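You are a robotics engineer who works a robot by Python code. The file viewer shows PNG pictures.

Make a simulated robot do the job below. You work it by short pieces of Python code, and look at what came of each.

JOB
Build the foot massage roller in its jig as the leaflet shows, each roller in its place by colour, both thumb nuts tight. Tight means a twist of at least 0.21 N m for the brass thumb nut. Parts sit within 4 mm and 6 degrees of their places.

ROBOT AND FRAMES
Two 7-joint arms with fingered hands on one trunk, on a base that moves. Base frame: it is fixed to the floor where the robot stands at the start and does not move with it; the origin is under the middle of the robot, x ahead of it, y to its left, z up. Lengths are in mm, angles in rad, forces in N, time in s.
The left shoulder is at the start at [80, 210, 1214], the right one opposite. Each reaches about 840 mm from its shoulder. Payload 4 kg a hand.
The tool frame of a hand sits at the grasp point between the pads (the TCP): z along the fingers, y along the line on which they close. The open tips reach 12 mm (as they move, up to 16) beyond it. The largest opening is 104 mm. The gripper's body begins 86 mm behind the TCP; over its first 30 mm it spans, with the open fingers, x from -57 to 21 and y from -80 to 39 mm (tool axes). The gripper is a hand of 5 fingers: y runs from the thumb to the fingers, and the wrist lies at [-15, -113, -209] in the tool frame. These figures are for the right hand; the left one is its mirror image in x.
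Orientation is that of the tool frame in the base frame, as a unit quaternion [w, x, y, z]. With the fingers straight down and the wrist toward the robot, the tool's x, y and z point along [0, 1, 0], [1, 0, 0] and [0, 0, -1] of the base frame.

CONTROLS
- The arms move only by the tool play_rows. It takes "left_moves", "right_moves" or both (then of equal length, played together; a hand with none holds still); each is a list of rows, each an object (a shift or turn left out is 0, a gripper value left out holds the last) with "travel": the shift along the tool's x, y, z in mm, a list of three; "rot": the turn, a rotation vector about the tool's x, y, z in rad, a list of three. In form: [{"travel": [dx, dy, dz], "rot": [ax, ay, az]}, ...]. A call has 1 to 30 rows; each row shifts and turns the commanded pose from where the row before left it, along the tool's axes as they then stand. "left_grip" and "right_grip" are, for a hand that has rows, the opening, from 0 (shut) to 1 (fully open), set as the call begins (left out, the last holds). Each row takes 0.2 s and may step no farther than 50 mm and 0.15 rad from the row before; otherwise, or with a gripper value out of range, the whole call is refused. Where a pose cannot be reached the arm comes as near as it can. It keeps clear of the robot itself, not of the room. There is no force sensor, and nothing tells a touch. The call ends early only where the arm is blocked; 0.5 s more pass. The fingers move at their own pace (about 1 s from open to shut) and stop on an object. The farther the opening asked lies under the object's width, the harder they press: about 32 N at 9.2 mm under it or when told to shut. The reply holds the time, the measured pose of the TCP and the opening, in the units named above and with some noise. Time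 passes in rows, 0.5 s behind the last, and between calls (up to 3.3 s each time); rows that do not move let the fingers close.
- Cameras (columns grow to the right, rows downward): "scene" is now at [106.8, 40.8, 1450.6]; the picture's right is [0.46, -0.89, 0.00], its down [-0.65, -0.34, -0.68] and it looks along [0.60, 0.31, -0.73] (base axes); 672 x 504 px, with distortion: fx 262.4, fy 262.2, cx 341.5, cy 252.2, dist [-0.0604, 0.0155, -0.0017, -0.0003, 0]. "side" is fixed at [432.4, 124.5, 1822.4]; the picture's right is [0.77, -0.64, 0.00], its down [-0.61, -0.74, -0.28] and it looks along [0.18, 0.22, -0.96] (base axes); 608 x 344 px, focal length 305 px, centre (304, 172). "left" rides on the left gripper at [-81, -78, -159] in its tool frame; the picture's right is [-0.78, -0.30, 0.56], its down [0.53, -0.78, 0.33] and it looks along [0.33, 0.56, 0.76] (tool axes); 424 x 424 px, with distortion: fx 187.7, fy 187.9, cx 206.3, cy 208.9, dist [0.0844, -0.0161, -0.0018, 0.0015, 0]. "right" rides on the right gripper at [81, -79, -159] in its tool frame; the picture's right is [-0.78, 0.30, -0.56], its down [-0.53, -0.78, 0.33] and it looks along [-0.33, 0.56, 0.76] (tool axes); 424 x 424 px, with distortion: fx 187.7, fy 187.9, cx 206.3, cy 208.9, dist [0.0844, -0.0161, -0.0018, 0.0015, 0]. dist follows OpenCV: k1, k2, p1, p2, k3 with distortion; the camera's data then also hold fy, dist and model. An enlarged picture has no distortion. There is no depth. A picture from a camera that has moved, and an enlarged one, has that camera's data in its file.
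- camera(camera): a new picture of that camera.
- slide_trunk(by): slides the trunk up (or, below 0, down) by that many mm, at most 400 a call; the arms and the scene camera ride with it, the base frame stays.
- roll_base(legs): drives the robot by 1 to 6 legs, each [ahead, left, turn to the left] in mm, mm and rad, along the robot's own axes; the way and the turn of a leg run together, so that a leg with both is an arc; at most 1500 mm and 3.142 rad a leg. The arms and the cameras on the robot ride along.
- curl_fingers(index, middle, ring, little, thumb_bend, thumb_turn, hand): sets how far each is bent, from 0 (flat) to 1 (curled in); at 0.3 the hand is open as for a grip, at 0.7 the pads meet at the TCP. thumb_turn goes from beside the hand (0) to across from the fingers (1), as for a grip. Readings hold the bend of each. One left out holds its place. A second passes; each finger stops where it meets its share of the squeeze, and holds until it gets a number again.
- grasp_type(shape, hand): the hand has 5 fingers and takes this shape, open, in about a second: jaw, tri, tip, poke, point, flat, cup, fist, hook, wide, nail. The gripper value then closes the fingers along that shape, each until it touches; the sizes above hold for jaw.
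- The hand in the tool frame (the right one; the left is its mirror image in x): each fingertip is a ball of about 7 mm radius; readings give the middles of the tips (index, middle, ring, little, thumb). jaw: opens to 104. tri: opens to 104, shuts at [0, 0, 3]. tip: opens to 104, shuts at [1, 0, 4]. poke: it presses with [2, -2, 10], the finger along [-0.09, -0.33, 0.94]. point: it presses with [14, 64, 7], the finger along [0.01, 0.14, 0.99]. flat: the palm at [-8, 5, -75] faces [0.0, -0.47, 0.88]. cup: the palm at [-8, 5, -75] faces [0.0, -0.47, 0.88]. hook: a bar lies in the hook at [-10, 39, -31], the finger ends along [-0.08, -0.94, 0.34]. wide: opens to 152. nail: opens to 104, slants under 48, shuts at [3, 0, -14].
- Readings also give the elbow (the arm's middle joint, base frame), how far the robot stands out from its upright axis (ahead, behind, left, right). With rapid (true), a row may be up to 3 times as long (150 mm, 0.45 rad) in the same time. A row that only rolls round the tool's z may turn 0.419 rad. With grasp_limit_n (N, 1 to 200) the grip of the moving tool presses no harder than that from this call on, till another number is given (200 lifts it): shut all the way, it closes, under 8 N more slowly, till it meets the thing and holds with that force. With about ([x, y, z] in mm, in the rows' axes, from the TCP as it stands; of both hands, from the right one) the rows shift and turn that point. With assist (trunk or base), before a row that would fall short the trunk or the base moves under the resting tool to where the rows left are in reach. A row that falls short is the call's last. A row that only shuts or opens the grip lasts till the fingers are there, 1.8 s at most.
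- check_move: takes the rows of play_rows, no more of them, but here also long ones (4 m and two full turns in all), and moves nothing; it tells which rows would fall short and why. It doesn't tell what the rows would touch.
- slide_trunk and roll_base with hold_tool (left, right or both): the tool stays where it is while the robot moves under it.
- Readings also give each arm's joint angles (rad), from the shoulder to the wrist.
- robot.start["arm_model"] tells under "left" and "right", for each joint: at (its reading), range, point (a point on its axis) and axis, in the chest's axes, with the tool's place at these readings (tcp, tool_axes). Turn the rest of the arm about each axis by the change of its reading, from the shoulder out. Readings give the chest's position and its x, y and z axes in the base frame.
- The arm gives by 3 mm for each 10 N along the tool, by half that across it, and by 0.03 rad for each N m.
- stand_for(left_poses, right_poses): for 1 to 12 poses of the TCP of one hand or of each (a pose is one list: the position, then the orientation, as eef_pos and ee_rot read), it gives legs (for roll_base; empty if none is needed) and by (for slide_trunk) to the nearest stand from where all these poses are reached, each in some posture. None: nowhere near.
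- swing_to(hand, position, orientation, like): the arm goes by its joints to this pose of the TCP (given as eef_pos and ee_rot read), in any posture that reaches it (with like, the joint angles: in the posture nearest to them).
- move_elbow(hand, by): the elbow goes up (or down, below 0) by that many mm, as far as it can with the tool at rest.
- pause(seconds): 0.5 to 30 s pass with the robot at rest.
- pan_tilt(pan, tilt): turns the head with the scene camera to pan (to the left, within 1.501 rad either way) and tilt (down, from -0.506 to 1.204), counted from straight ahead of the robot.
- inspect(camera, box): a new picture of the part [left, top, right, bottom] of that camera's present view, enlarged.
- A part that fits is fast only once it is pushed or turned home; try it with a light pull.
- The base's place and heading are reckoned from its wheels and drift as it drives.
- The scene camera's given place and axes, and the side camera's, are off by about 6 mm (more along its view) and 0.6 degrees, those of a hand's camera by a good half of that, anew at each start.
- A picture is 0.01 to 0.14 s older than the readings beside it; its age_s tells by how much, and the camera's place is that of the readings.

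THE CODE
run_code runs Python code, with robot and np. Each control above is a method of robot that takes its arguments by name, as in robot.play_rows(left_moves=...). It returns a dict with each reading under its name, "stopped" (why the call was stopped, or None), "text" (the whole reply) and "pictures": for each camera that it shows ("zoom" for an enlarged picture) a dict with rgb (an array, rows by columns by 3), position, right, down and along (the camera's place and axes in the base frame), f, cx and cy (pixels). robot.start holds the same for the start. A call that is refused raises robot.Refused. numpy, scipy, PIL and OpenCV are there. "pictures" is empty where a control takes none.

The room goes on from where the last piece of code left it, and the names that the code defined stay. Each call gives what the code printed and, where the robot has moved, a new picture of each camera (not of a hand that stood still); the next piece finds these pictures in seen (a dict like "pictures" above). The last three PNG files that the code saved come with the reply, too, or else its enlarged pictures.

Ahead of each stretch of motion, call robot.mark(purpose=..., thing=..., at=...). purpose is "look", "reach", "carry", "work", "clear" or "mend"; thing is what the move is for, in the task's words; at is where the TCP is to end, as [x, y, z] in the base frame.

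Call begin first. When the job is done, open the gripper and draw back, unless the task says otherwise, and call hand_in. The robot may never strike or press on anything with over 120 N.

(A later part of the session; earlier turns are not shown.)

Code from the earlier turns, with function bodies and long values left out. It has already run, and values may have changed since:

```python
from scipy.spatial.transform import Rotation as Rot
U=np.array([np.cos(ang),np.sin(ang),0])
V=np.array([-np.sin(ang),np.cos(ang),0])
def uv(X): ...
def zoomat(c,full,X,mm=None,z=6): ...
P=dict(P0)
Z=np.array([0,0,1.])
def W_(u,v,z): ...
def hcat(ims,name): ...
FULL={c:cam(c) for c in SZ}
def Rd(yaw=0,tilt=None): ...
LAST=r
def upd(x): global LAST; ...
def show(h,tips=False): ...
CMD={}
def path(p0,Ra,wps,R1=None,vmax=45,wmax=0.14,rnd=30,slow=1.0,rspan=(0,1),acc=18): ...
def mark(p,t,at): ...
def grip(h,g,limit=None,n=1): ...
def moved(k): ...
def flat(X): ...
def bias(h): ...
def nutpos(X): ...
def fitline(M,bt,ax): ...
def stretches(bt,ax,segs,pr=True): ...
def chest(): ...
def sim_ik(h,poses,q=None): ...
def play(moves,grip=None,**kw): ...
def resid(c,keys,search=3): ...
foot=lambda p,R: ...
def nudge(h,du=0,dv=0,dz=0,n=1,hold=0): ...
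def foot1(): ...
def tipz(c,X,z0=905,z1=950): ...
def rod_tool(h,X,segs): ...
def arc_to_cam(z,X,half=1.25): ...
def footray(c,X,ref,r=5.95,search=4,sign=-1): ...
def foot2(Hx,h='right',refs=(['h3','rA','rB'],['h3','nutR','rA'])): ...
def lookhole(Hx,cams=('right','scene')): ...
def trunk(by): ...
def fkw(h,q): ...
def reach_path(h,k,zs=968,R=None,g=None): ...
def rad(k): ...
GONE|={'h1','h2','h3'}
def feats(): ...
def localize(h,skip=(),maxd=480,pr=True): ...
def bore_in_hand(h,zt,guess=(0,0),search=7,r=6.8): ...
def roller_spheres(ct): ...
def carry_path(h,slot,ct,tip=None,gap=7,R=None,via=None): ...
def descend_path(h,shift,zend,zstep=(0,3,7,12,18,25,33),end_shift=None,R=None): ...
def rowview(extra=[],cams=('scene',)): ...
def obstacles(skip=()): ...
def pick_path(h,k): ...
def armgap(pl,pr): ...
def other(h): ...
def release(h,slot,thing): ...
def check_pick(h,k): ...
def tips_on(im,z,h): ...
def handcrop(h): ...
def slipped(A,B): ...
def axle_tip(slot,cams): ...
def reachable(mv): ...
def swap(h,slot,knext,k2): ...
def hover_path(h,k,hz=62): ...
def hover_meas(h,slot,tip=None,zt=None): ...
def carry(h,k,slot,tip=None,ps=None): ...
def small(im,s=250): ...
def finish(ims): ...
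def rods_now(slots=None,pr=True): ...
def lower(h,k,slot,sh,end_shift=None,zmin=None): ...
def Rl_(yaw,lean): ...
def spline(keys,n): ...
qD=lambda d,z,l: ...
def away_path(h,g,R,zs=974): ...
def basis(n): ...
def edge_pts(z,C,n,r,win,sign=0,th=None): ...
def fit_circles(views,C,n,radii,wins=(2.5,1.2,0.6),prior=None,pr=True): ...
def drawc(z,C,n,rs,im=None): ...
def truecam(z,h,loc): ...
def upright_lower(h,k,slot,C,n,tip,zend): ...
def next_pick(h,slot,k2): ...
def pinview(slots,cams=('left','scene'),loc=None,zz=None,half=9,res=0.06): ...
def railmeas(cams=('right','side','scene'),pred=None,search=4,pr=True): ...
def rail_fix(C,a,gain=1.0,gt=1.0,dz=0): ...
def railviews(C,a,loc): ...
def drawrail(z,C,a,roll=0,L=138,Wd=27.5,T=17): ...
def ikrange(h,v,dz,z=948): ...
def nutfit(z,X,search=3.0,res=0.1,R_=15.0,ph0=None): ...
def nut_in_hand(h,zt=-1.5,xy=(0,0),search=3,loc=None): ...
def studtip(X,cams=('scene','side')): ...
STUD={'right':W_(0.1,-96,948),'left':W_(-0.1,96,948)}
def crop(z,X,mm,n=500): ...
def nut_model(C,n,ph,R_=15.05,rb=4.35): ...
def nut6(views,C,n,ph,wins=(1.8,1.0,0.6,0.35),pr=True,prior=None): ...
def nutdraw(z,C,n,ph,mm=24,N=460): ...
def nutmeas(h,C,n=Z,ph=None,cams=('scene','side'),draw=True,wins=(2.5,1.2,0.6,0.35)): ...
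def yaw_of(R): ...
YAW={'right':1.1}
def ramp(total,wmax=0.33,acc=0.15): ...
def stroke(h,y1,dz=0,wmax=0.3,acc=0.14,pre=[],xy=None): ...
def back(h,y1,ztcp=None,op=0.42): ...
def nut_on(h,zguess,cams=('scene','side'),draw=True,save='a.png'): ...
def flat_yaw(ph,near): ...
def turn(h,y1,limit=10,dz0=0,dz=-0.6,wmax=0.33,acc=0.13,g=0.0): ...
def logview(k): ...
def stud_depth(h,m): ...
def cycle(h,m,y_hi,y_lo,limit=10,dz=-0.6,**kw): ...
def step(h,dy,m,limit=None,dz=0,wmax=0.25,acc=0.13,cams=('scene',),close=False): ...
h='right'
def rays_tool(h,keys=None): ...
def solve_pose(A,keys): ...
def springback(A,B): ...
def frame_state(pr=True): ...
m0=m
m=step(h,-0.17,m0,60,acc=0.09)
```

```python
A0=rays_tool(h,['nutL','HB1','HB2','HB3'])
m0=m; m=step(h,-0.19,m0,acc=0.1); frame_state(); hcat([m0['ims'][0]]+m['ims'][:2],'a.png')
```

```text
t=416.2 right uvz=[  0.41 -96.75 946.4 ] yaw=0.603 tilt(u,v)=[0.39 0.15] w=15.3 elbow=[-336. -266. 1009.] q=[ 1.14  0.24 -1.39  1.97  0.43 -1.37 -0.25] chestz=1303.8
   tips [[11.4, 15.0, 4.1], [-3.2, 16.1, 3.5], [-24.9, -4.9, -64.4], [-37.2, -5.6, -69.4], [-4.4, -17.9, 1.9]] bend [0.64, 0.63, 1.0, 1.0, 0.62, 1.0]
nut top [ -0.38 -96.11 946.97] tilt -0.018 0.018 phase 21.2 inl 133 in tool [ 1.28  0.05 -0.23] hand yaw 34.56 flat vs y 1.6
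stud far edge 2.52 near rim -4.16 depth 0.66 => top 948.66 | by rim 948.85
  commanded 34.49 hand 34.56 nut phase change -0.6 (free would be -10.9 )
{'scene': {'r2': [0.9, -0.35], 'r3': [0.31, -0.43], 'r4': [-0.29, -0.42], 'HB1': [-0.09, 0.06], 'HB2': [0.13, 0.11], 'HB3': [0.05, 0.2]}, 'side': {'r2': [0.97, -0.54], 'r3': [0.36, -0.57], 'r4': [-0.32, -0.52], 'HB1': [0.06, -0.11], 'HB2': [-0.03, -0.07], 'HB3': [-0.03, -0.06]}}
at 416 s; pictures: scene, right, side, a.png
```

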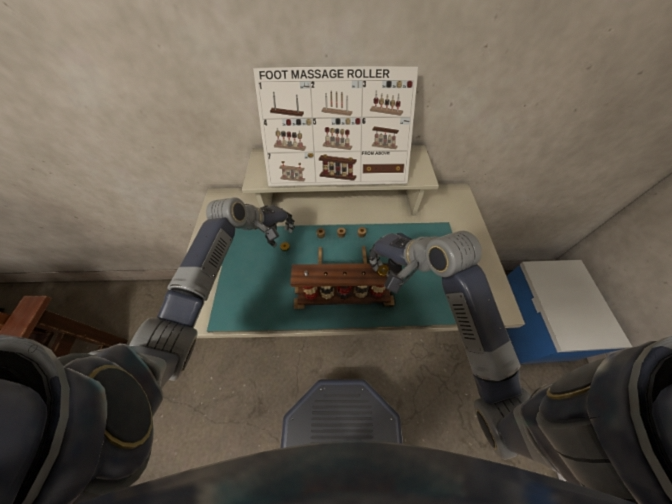

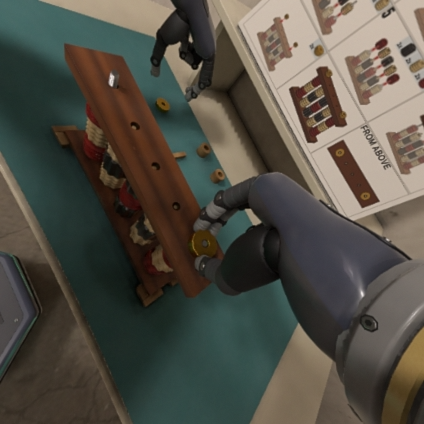

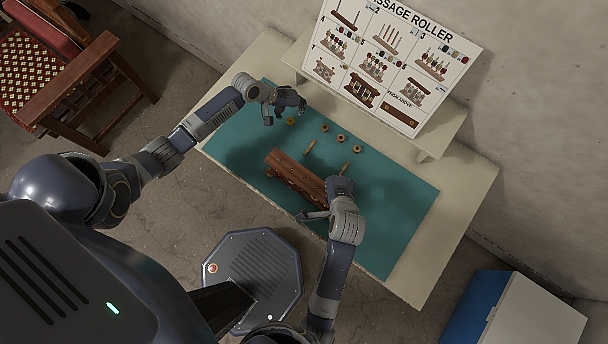

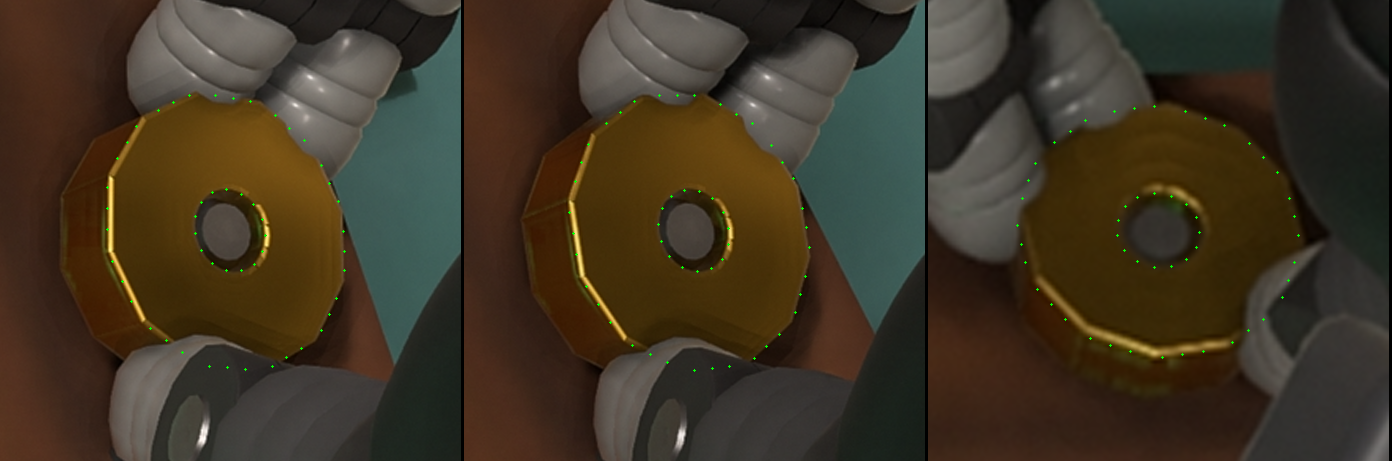

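```python
FIX=['nutL','HB1','HB2','HB3']
def handyaw(h):
    A=rays_tool(h,[k for k in FIX if k not in GONE]); ks=list(A['rays'])
    p,R,sd=solve_pose(A,ks); e=Rot.from_matrix(CMD[h][1].T@R).as_rotvec()*1000
    print('   give in tool axes: shift',(CMD[h][1].T@(p-CMD[h][0])).round(2),'rot mrad',e.round(1),'sd',(sd[:3]*1000).round(1),ks); return A
A1=handyaw(h)
grip(h,0,16,n=2); show(h,True); A2=handyaw(h); springback(A1,A2)
m0=m; m=nut_on(h,948.6,draw=False); m['zt']=948.6; print('phase change',round((np.degrees(m['ph']-m0['ph'])+15)%30-15,2)); frame_state(); hcat([m0['ims'][0]]+m['ims'][:2],'a.png')
```

```text
give in tool axes: shift [-1.52 -0.78  1.68] rot mrad [-5.4 -0.4 -2.1] sd [4.9 4.7 5. ] ['nutL', 'HB1', 'HB2']
t=417.0 right uvz=[   2.23 -101.99  947.6 ] yaw=0.601 tilt(u,v)=[ 0.53 -0.24] w=15.4 elbow=[-334. -265. 1013.] q=[ 1.14  0.25 -1.39  1.97  0.43 -1.37 -0.26] chestz=1303.0
   tips [[9.5, 18.2, 5.5], [-9.8, 8.0, 0.2], [-24.7, -5.0, -66.8], [-37.2, -5.6, -69.4], [3.4, -14.7, 1.8]] bend [0.61, 0.71, 1.0, 1.0, 0.62, 1.0]
   give in tool axes: shift [-6.09 -1.8   1.71] rot mrad [-3.8 -6.9  1.3] sd [4.9 4.7 5. ] ['nutL', 'HB1', 'HB2']
change in tool axes: shift [-4.56 -1.02  0.03] rot [ 1.7 -6.5  3.4] mrad; sd [4.9 4.7 5. ] ['nutL', 'HB1', 'HB2']
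nut top [ -1.36 -95.28 948.71] tilt -0.012 0.014 phase 16.7 inl 115 in tool [ 7.23  1.13 -1.51] hand yaw 34.43 flat vs y -2.7
phase change -4.47
{'scene': {'r2': [0.6, 0.78], 'r3': [0.04, 0.71], 'r4': [-0.56, 0.68], 'HB1': [-0.15, 0.05], 'HB2': [0.03, 0.13], 'HB3': [-0.04, 0.23]}, 'side': {'r2': [0.79, 0.6], 'r3': [0.21, 0.6], 'r4': [-0.45, 0.65], 'HB1': [0.06, -0.07], 'HB2': [-0.05, -0.02], 'HB3': [-0.03, -0.03]}}
at 417 s; pictures: scene, right, side, a.png
```

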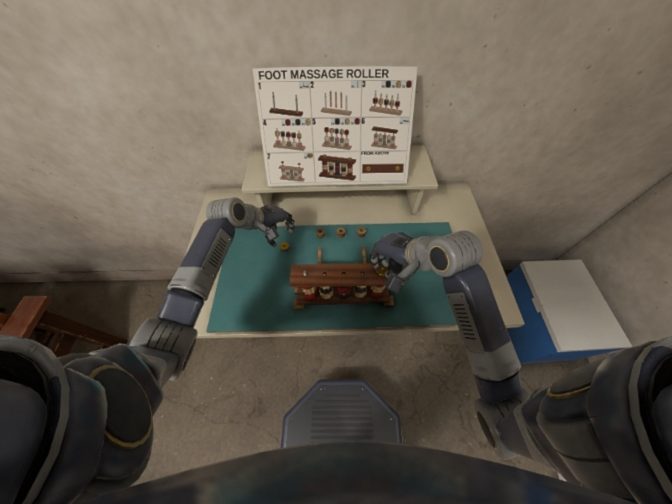

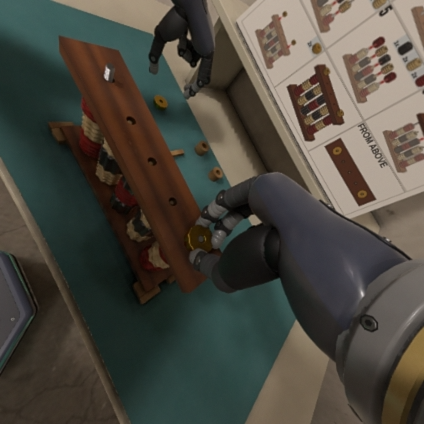

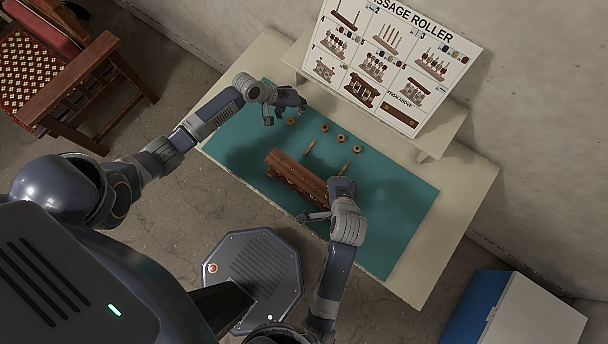

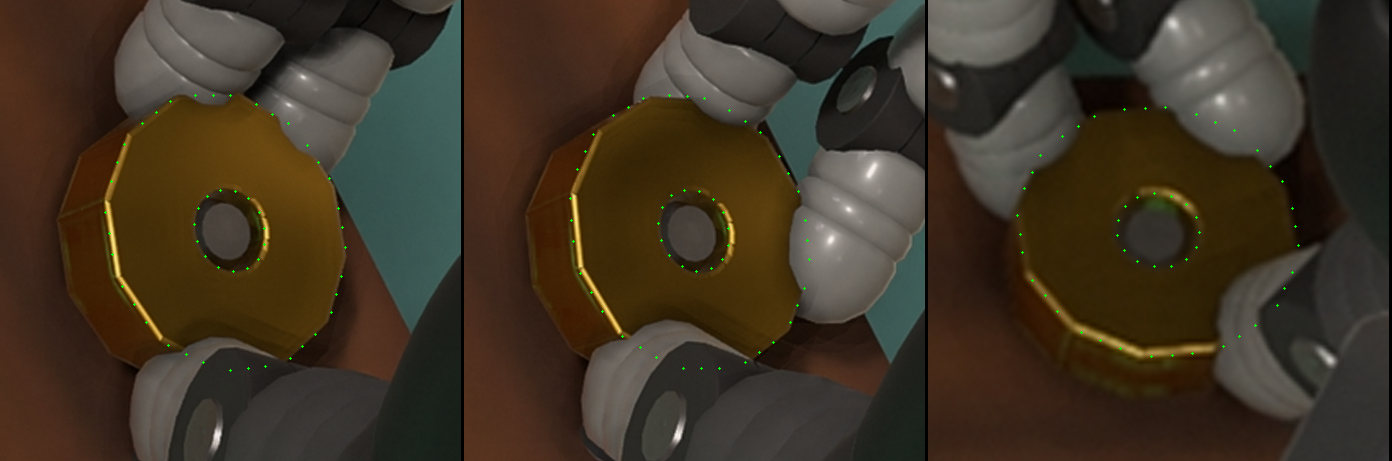

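```python
def upd_holes():
    acc={}
    for c in('scene','side'):
        for k,v in resid(c,['r2','r3','r4'],search=5): acc.setdefault(k,[]).append(v)
    if len(acc)>=2:
        ks=list(acc); vs=np.array([uv(P[k])[1] for k in ks]); D=np.array([np.mean(acc[k],0) for k in ks]); cu=np.polyfit(vs,D[:,0],1); dv=D[:,1].mean()
        for k in('r2','r3','r4'): P[k]=P[k]+np.polyval(cu,uv(P[k])[1])*U+dv*V; GONE.discard(k)
    else:
        for k in('r2','r3','r4'): GONE.add(k)
    print('   holes',[uv(P[k])[:2].round(2).tolist() for k in('r2','r4')],len(acc))
def give(h):
    upd_holes(); A=rays_tool(h); p,R,sd=solve_pose(A,list(A['rays'])); e=Rot.from_matrix(CMD[h][1].T@R).as_rotvec()*1000; s=CMD[h][1].T@(p-CMD[h][0])
    print('   give: shift',s.round(2),'rot mrad',e.round(1),'sd',(sd[:3]*1000).round(1),len(A['rays']),'q',[round(x,4) for x in LAST[h+'_joint angles']]); return s,e,np.array(LAST[h+'_joint angles'])
g1=give(h); grip(h,0.42); show(h,True); g2=give(h); print('spring back',(g2[0]-g1[0]).round(2),(g2[1]-g1[1]).round(1),((g2[2]-g1[2])*1000).round(0))
m=nut_on(h,948.6,draw=False); m['zt']=948.6; hcat(m['ims'][:2],'a.png'); print(LAST['text'][:1500])
```

```text
holes [[-0.14, 48.64], [-1.4, -47.36]] 3
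   give: shift [-5.58 -1.89  1.92] rot mrad [-4.6 -8.4  2.3] sd [0.4 0.4 0.3] 6 q [1.14, 0.246, -1.391, 1.974, 0.428, -1.37, -0.257]
t=418.5 right uvz=[  0.21 -95.15 944.5 ] yaw=0.607 tilt(u,v)=[0.2  0.28] w=46.3 elbow=[-337. -266. 1014.] q=[ 1.12  0.25 -1.39  1.97  0.43 -1.37 -0.24] chestz=1304.7
   tips [[9.7, 28.9, 4.6], [-8.9, 29.2, 3.2], [-25.0, -6.5, -56.0], [-37.1, -8.2, -61.8], [0.1, -29.8, 3.1]] bend [0.53, 0.53, 0.95, 0.96, 0.51, 1.0]
   holes [[0.61, 48.54], [-0.63, -47.46]] 3
   give: shift [1.97 0.48 4.72] rot mrad [-5.4  3.8 -4.6] sd [0.4 0.4 0.3] 6 q [1.124, 0.248, -1.389, 1.97, 0.429, -1.37, -0.241]
spring back [7.55 2.37 2.8 ] [-0.8 12.2 -6.9] [-16.   2.   2.  -4.   1.   0.  16.]
nut top [ -0.48 -95.19 948.72] tilt -0.011 0.011 phase 18.9 inl 187 in tool [-1.05 -0.54 -4.17] hand yaw 34.78 flat vs y -0.9
t: 418.5
left_eef_pos: [707.6, 528.9, 859.8]
left_ee_rot: [0.0, 0.818, 0.575, 0.0]
left_grip_width: 54.2
left_shape: tri
left_bend: [0.49, 0.49, 0.95, 0.96, 0.49, 1.0]
left_fingertips: [[-7.8, 34.6, 4.0], [8.8, 34.4, 3.8], [24.6, -6.9, -54.5], [35.4, -8.0, -61.7], [0.0, -35.2, 2.5]]
left_joint angles: [0.621, 0.616, -0.874, 1.147, 0.759, -0.99, -0.515]
left_elbow: [304.8, 562.1, 1052.0]
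right_eef_pos: [611.6, 210.0, 944.5]
right_ee_rot: [0.0, 0.345, 0.938, 0.003]
right_grip_width: 46.3
right_shape: tri
right_bend: [0.53, 0.53, 0.95, 0.96, 0.51, 1.0]
right_fingertips: [[9.7, 28.9, 4.6], [-8.9, 29.2, 3.2], [-25.0, -6.5, -56.0], [-37.1, -8.2, -61.8], [0.1, -29.8, 3.1]]
right_joint angles: [1.124, 0.248, -1.389, 1.97, 0.429, -1.37, -0.241]
right_elbow: [329.4, -41.6, 1013.6]
right joints allow a turn about the tool's z of: [1.396, -3.491]
trunk travel left (down, up): [-679.0, 161.0]
robot x, y, heading: [177.7, 207.7, 0.231]
stands out: [654.0, 270.0, 383.0, 343.0]
chest position: [180.5, 211.0, 1304.7]
chest axes: [[0.9736, 0.2282, -0.0023], [-0.2282, 0.9736, -0.0001], [0.0022, 0.0007, 1.0]]
head pan, tilt: [-0.002, 0.998]
at 418 s; pictures: scene, right, side, a.png
```

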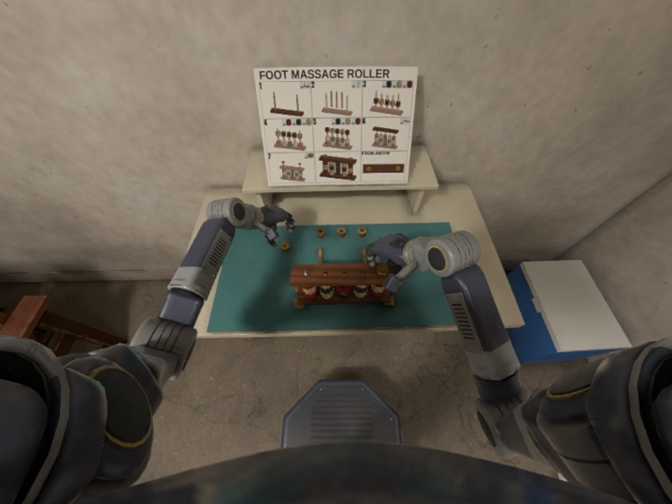

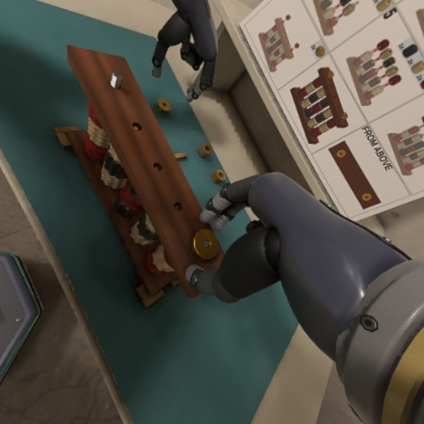

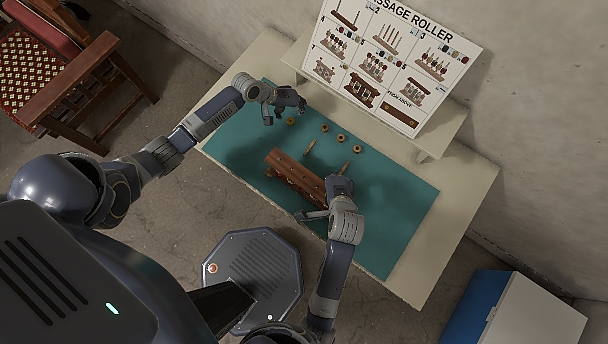

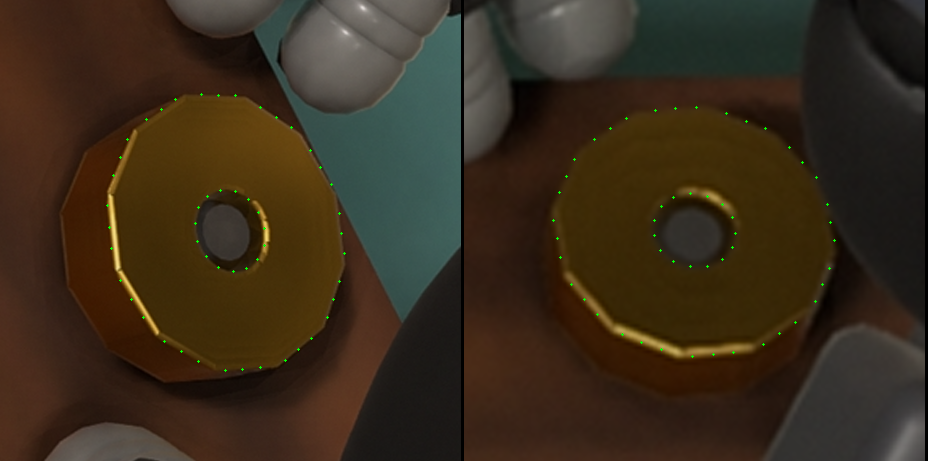

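```python
a_,b_=CMD[h]; d=b_@np.array([3.4,-0.3,0])+2.2*Z
mark('work','right thumb nut',a_+d); play({h:[(a_+d*0.5,b_),(a_+d,b_)]},grasp_limit_n=200); show(h)
gf=give(h); mf=nut_on(h,948.6,draw=False)
x=upd(robot.curl_fingers(hand=h,index=0.45,middle=0.67,thumb_bend=0.67)); show(h,True)
g1=give(h); print('change',(g1[0]-gf[0]).round(2),(g1[1]-gf[1]).round(1),((g1[2]-gf[2])*1000).round(0))
m=nut_on(h,948.6,draw=False); m['zt']=948.6; hcat([mf['ims'][0]]+m['ims'][:2],'a.png')
```

```text
t=419.3 right uvz=[ -3.25 -92.99 947.5 ] yaw=0.607 tilt(u,v)=[0.2  0.28] w=45.7 elbow=[-340. -265. 1011.] q=[ 1.13  0.24 -1.4   1.98  0.41 -1.38 -0.24] chestz=1304.7
   holes [[0.65, 48.56], [-0.61, -47.44]] 3
   give: shift [ 1.42 -0.42  4.15] rot mrad [-4.3  2.  -5.3] sd [0.4 0.4 0.3] 6 q [1.127, 0.237, -1.398, 1.983, 0.415, -1.379, -0.237]
nut top [ -0.26 -95.29 948.36] tilt -0.011 0.01 phase 18.7 inl 170 in tool [-4.13  0.82 -1.08] hand yaw 34.79 flat vs y -1.1
t=420.5 right uvz=[ -3.55 -93.32 948.5 ] yaw=0.607 tilt(u,v)=[0.29 0.22] w=40.4 elbow=[-336. -264. 1011.] q=[ 1.13  0.24 -1.4   1.98  0.42 -1.38 -0.24] chestz=1304.3
   tips [[6.3, 39.6, 3.5], [-12.3, 18.8, 6.5], [-25.0, -6.5, -56.0], [-37.1, -8.2, -61.8], [1.8, -16.0, 5.0]] bend [0.45, 0.59, 0.95, 0.96, 0.67, 1.0]
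   holes [[1.3, 48.59], [0.11, -47.41]] 3
   give: shift [ 1.23 -1.49  2.63] rot mrad [-5.8  0.5 -4.2] sd [0.4 0.4 0.3] 6 q [1.126, 0.241, -1.396, 1.984, 0.419, -1.381, -0.236]
change [-0.19 -1.06 -1.52] [-1.5 -1.4  1. ] [-1.  4.  2.  1.  4. -2.  1.]
nut top [  0.46 -95.16 948.43] tilt -0.003 0.016 phase 18.7 inl 115 in tool [-4.23  2.44  0.32] hand yaw 34.75 flat vs y -1.0
at 420 s; pictures: scene, right, side, a.png
```

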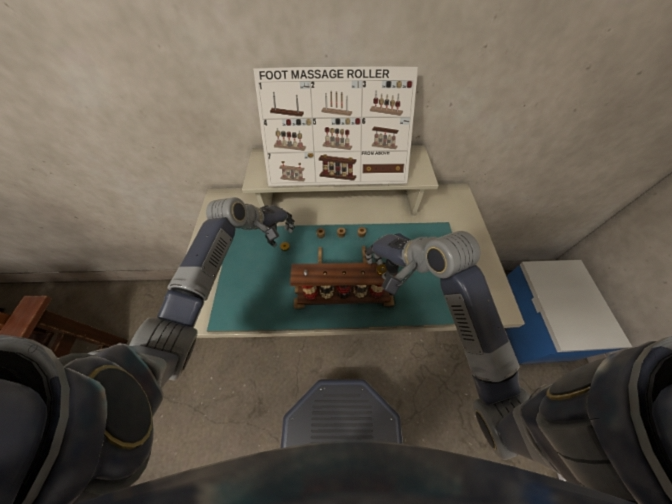

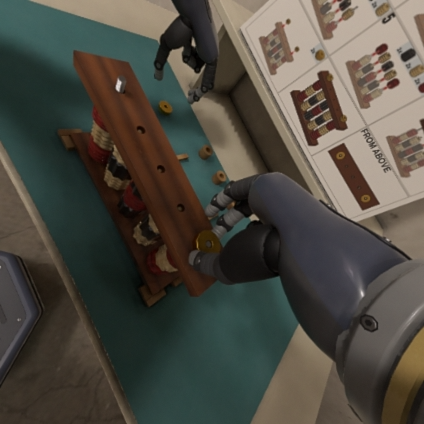

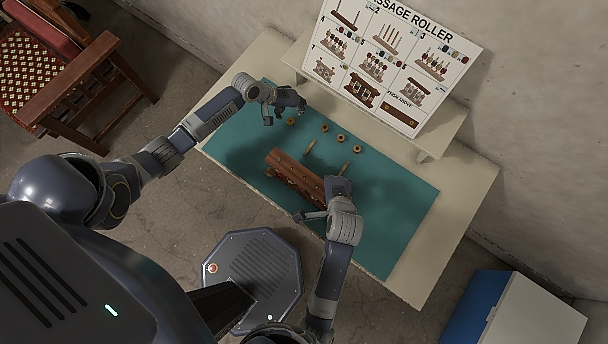

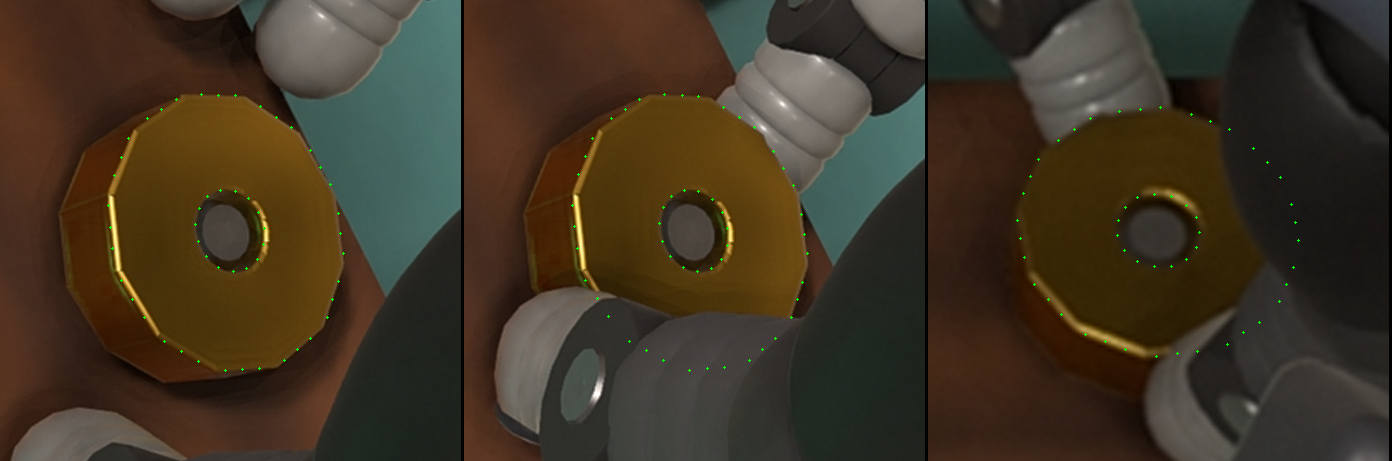

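```python
def wind(h,dy,m,piv=None,n=2,shift=None):
    a,b=CMD[h]; piv=PIV[h] if piv is None else piv; ps=[]; sh=np.zeros(3) if shift is None else shift
    for i in range(1,n+1):
        Rr=Rot.from_rotvec(dy*i/n*Z).as_matrix(); ps.append((piv+Rr@(a-piv)+sh*i/n,Rr@b))
    mark('work',h+' thumb nut',ps[-1][0]); play({h:ps}); YAW[h]+=dy; show(h,True)
    g=give(h); m1=nut_on(h,948.6,draw=False); m1['zt']=948.6; m1['g']=g
    print('   nut phase change',round((np.degrees(m1['ph']-m['ph'])+15)%30-15,2)); hcat([m['ims'][0]]+m1['ims'][:2],'a.png'); return m1
a_,b_=CMD[h]; PIV={h:a_+b_@np.array([-3.4,0.3,0])}; print(uv(PIV[h]))
m=wind(h,-0.24,m)
```

```text
[  0.02 -95.9  951.5 ]
t=421.3 right uvz=[ -3.86 -91.38 949.4 ] yaw=0.362 tilt(u,v)=[0.15 0.33] w=42.1 elbow=[-350. -232. 1006.] q=[ 1.15  0.11 -1.44  2.02  0.15 -1.38 -0.03] chestz=1304.3
   tips [[6.3, 39.6, 3.5], [-11.4, 19.1, 7.2], [-24.8, -6.7, -55.1], [-37.1, -8.2, -61.8], [-1.9, -16.8, 4.0]] bend [0.45, 0.59, 0.95, 0.96, 0.66, 1.0]
   holes [[1.51, 48.46], [0.3, -47.54]] 3
   give: shift [ 1.45 -1.65  1.54] rot mrad [-3.5  4.7 -1.7] sd [0.3 0.3 0.2] 7 q [1.145, 0.113, -1.442, 2.025, 0.152, -1.382, -0.033]
nut top [ -0.19 -95.05 949.59] tilt 0.003 0.002 phase 18.8 inl 98 in tool [-3.97  2.03  0.27] hand yaw 20.84 flat vs y 13.0
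   nut phase change 0.06
at 421 s; pictures: scene, right, side, a.png
```

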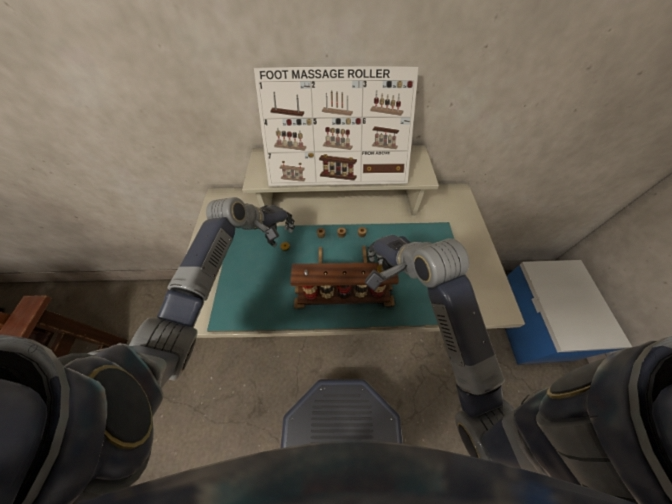

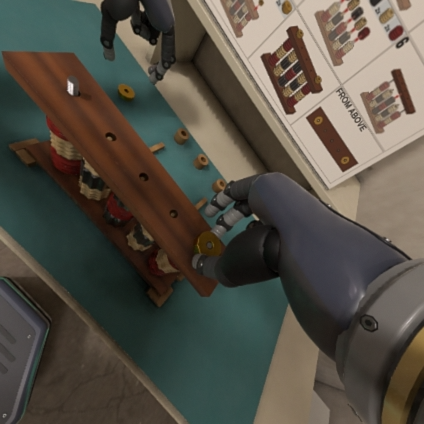

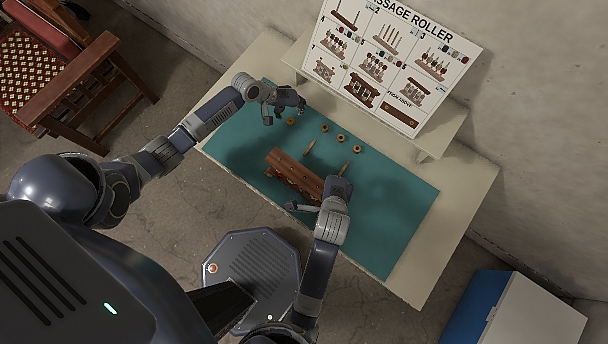

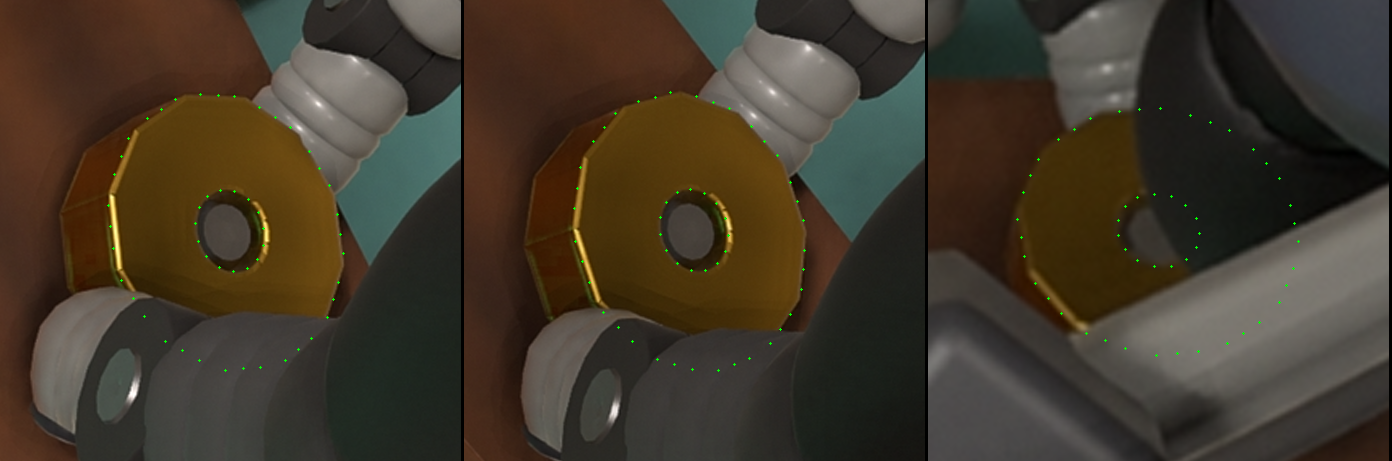

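```python
x=upd(robot.curl_fingers(hand=h,thumb_bend=0.78)); show(h,True)
m0=m; g=give(h); m=nut_on(h,948.6,draw=False); m['zt']=948.6; m['g']=g
print('change',(g[0]-m0['g'][0]).round(2),(g[1]-m0['g'][1]).round(1),((g[2]-m0['g'][2])*1000).round(0),'phase',round((np.degrees(m['ph']-m0['ph'])+15)%30-15,2)); hcat([m0['ims'][0]]+m['ims'][:2],'a.png')
```

```text
t=422.2 right uvz=[ -2.4 -92.9 948.9] yaw=0.365 tilt(u,v)=[0.32 0.18] w=37.9 elbow=[-352. -232. 1005.] q=[ 1.15  0.12 -1.44  2.02  0.15 -1.38 -0.04] chestz=1303.5
   tips [[6.3, 39.6, 3.5], [-11.4, 21.2, 8.4], [-24.8, -6.7, -55.1], [-37.1, -8.2, -61.8], [-2.4, -13.0, 2.9]] bend [0.45, 0.56, 0.95, 0.96, 0.68, 1.0]
   holes [[5.5, 48.59], [4.33, -47.41]] 3
   give: shift [-0.82 -0.83  2.88] rot mrad [-6.7  0.1 -3.7] sd [0.3 0.3 0.2] 7 q [1.145, 0.117, -1.442, 2.023, 0.155, -1.381, -0.035]
nut top [  3.96 -95.06 949.99] tilt 0.024 -0.001 phase 18.8 inl 103 in tool [-3.17  5.13 -1.33] hand yaw 20.96 flat vs y 12.8
change [-2.27  0.82  1.35] [-3.2 -4.6 -1.9] [ 0.  4.  0. -2.  3.  1. -2.] phase -0.03
at 422 s; pictures: scene, right, side, a.png
```

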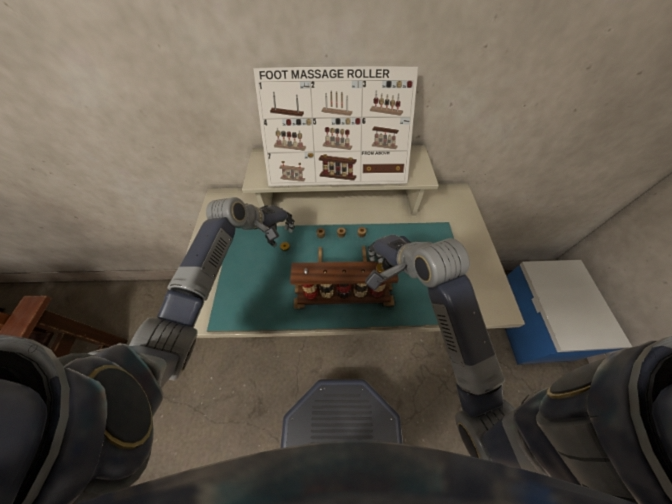

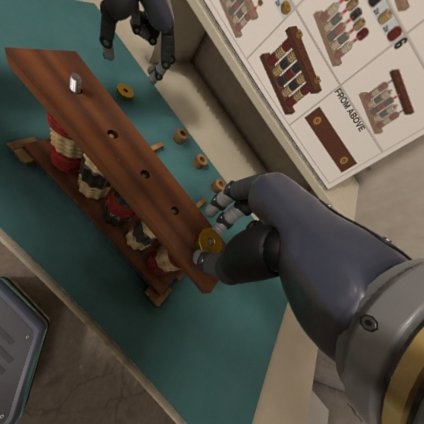

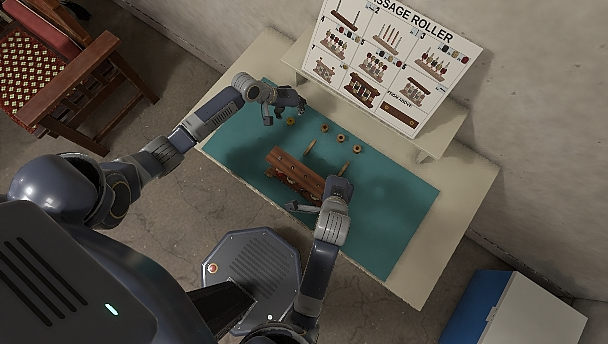

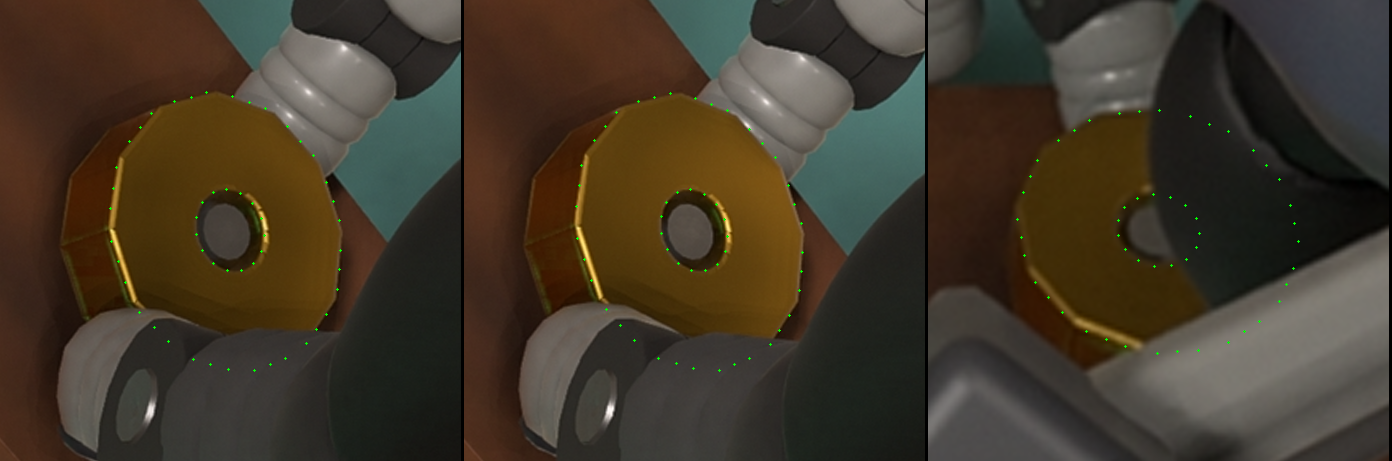

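```python
y1=flat_yaw(m['ph'],0.6); a_,b_=CMD[h]; tg=W_(0,-95.5,951.0)
ps=[(a_,b_)]*2+path(a_,b_,[tg],Rd(y1),wmax=0.13,acc=3,vmax=3); print(y1,len(ps))
mark('work','right thumb nut',tg); play({h:ps},{h:0.42}); YAW[h]=y1; show(h,True)
gf=give(h); m=nut_on(h,948.6,draw=False); m['zt'],_=stud_depth(h,m); hcat(m['ims'][:2],'a.png')
```

```text
0.5892442923520611 4
t=423.4 right uvz=[ -0.27 -94.61 946.8 ] yaw=0.588 tilt(u,v)=[0. 0.] w=55.4 elbow=[-334. -270. 1013.] q=[ 1.11  0.25 -1.39  1.98  0.41 -1.38 -0.21] chestz=1304.8
   tips [[8.3, 43.0, 4.6], [-9.2, 31.3, 4.5], [-24.8, -6.7, -55.1], [-37.1, -8.2, -61.8], [-0.1, -32.6, 1.8]] bend [0.42, 0.51, 0.95, 0.96, 0.5, 1.0]
   holes [[0.82, 48.51], [-0.27, -47.49]] 3
   give: shift [1.37 0.78 3.26] rot mrad [0.5 0.8 1.6] sd [0.4 0.4 0.3] 6 q [1.115, 0.251, -1.389, 1.979, 0.415, -1.375, -0.213]
nut top [ -0.28 -95.23 948.93] tilt -0.005 0.01 phase 17.9 inl 183 in tool [-0.96 -0.92 -1.27] hand yaw 33.69 flat vs y -0.8
stud far edge 2.44 near rim -4.56 depth 0.77 => top 948.77 | by rim 948.41
at 424 s; pictures: scene, right, side, a.png
```

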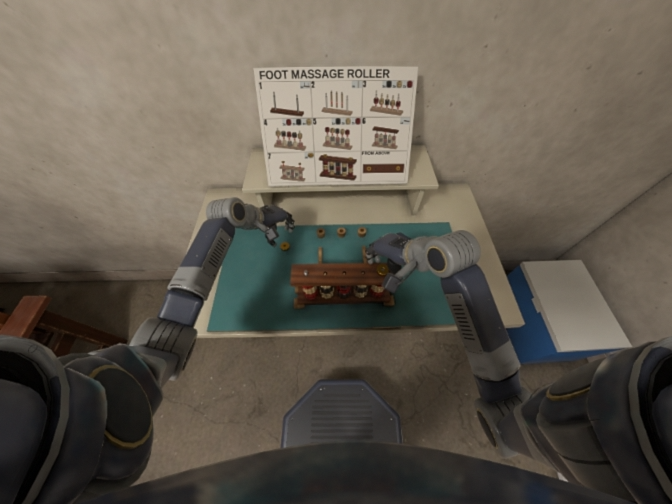

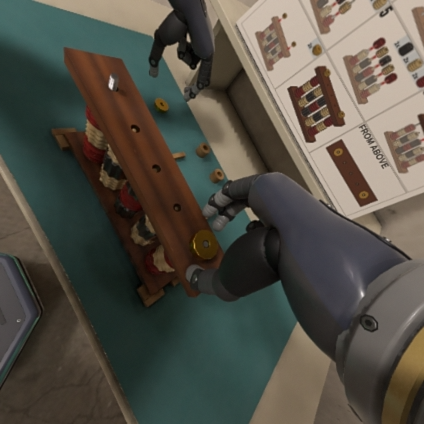

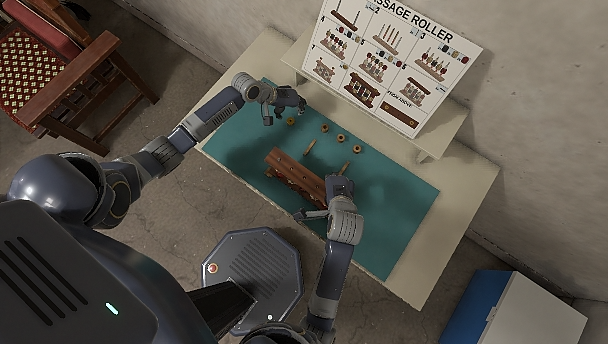

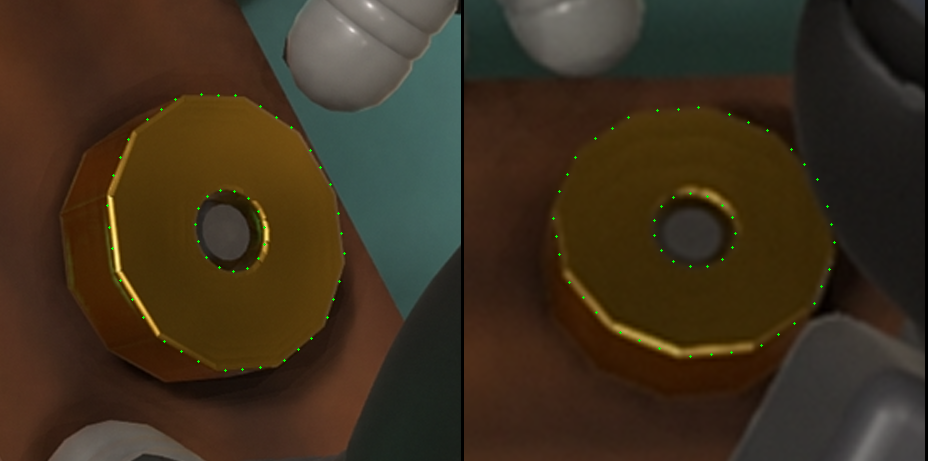

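```python
grip(h,0.16,26); show(h,True)
t_=np.array(LAST[h+'_fingertips']); assert abs(t_[0,1]-t_[1,1])<4.5, 'fingers uneven'
def brisk(h,m,rows=(0.14,0.28,0.3,0.2)):
    a,b=CMD[h]; ps=[(a,Rd(YAW[h]-x)) for x in np.cumsum(rows)]; assert reachable({h:ps})
    mark('work',h+' thumb nut',a); play({h:ps}); YAW[h]-=sum(rows); show(h,True)
    g=give(h); m1=nut_on(h,948.6,draw=False); m1['zt'],_=stud_depth(h,m1); m1['g']=g
    print('   turned',round(np.degrees(sum(rows)),1),'nut phase change',round((np.degrees(m1['ph']-m['ph'])+15)%30-15,2)); hcat([m['ims'][0]]+m1['ims'][:2],'a.png'); return m1
m=brisk(h,m)
```

```text
t=424.8 right uvz=[ -0.28 -95.43 947.4 ] yaw=0.588 tilt(u,v)=[0. 0.] w=23.1 elbow=[-333. -269. 1012.] q=[ 1.12  0.25 -1.39  1.98  0.41 -1.38 -0.21] chestz=1304.8
   tips [[8.3, 17.3, 2.8], [-9.1, 17.4, 2.4], [-25.2, -7.0, -58.4], [-36.4, -7.1, -64.0], [0.0, -19.0, 2.8]] bend [0.63, 0.62, 0.97, 0.98, 0.61, 1.0]
t=426.1 right uvz=[ -1.84 -90.78 947.9 ] yaw=-0.314 tilt(u,v)=[0.35 0.32] w=21.5 elbow=[-315. -248. 1012.] q=[ 0.67  0.21 -1.32  1.98 -0.32 -1.63  0.89] chestz=1303.7
   tips [[8.9, 14.1, 2.9], [-9.2, 19.6, 4.4], [-24.9, -5.7, -64.7], [-36.6, -5.4, -70.8], [-6.4, -17.2, 1.5]] bend [0.66, 0.6, 1.0, 1.0, 0.62, 1.0]
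   holes [[0.93, 47.12], [-0.61, -48.88]] 3
   give: shift [ 2.91 -3.41  3.05] rot mrad [ -2.8   6.1 -17. ] sd [0.6 0.4 0.3] 6 q [0.667, 0.213, -1.316, 1.976, -0.316, -1.627, 0.89]
nut top [ -0.07 -97.63 946.96] tilt 0.0 0.023 phase 11.0 inl 59 in tool [-4.97  3.94  0.89] hand yaw -17.98 flat vs y 14.0
stud far edge 2.6 near rim -4.12 depth 0.53 => top 948.53 | by rim 948.77
   turned 52.7 nut phase change -6.9
at 426 s; pictures: scene, right, side, a.png
```

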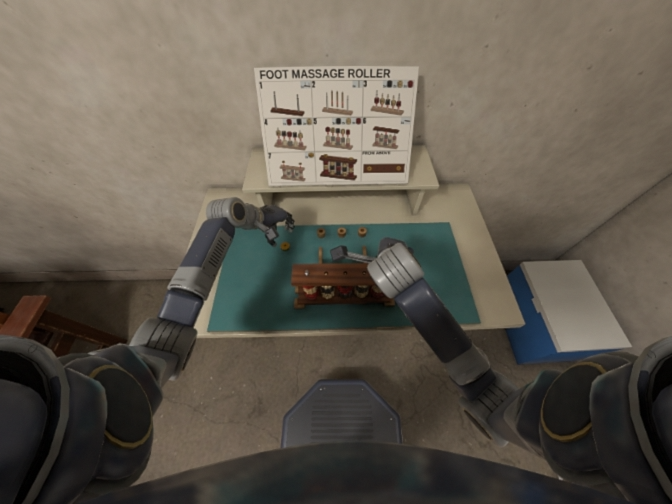

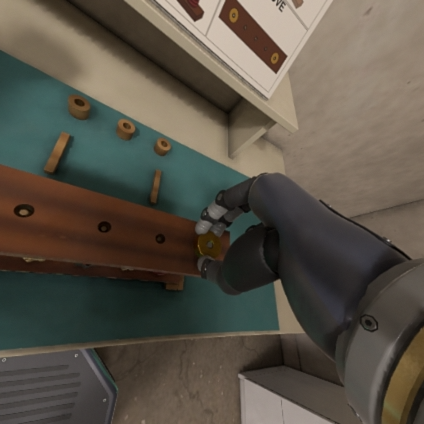

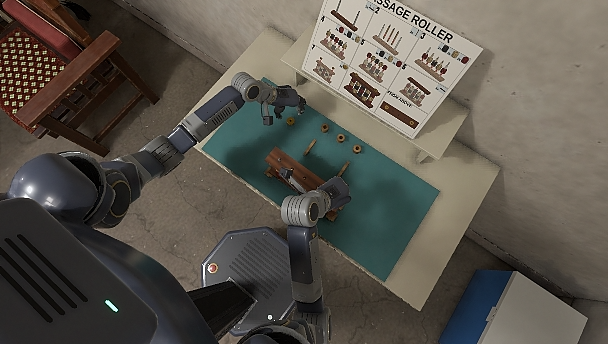

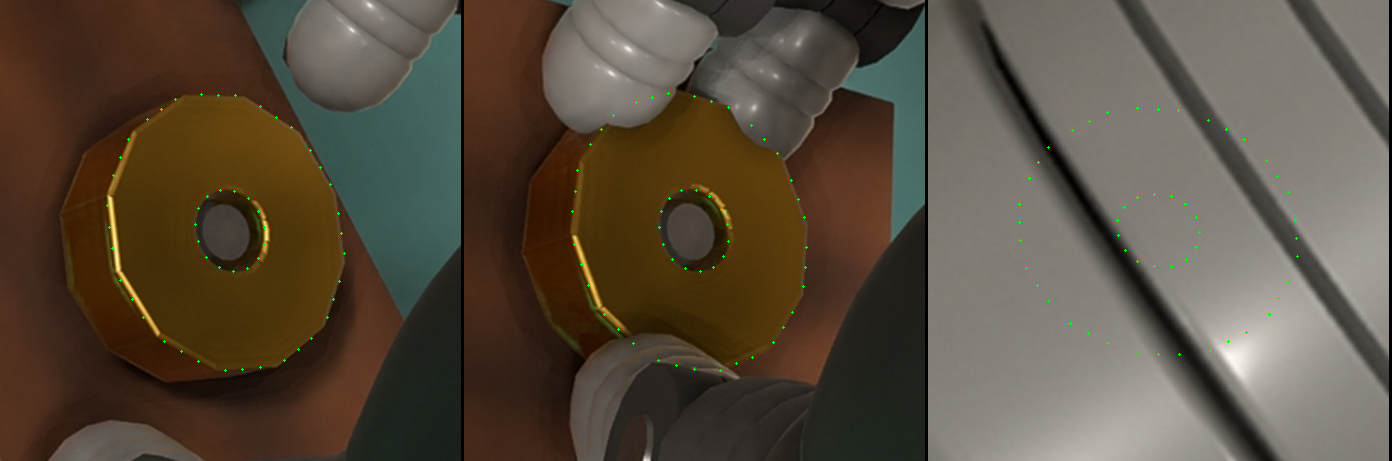

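```python
g1=m['g']; mark('clear','right thumb nut',CMD[h][0]); grip(h,0.44); show(h,True); g2=give(h)
print('spring back',(g2[0]-g1[0]).round(2),(g2[1]-g1[1]).round(1),((g2[2]-g1[2])*1000).round(0))
m0=m; m=nut_on(h,948.6,draw=False,cams=()); m['zt'],_=stud_depth(h,m); hcat([m0['ims'][0],m['ims'][0]],'a.png')
```

```text
t=427.6 right uvz=[ -1.71 -93.81 946.6 ] yaw=-0.334 tilt(u,v)=[-0.06  0.36] w=45.8 elbow=[-310. -250. 1012.] q=[ 0.65  0.23 -1.3   1.97 -0.3  -1.65  0.91] chestz=1302.9
   tips [[9.3, 29.8, 3.4], [-9.2, 29.8, 4.1], [-25.1, -7.4, -57.6], [-36.7, -8.3, -62.8], [-0.7, -31.3, 3.6]] bend [0.52, 0.52, 0.97, 0.97, 0.52, 1.0]
   holes [[0.77, 47.16], [-0.38, -48.84]] 3
   give: shift [ 0.6  -2.17  4.09] rot mrad [3.  4.2 3.3] sd [0.6 0.4 0.3] 6 q [0.653, 0.227, -1.302, 1.97, -0.305, -1.648, 0.906]
spring back [-2.32  1.24  1.03] [ 5.9 -1.9 20.3] [-14.  14.  14.  -6.  11. -21.  16.]
nut top [ -0.09 -97.11 947.81] tilt -0.013 0.011 phase 10.6 inl 84 in tool [-2.07  2.6  -0.98] hand yaw -19.14 flat vs y 14.7
stud far edge 2.44 near rim -4.16 depth 0.77 => top 948.77 | by rim 948.96
at 428 s; pictures: scene, right, side, a.png
```

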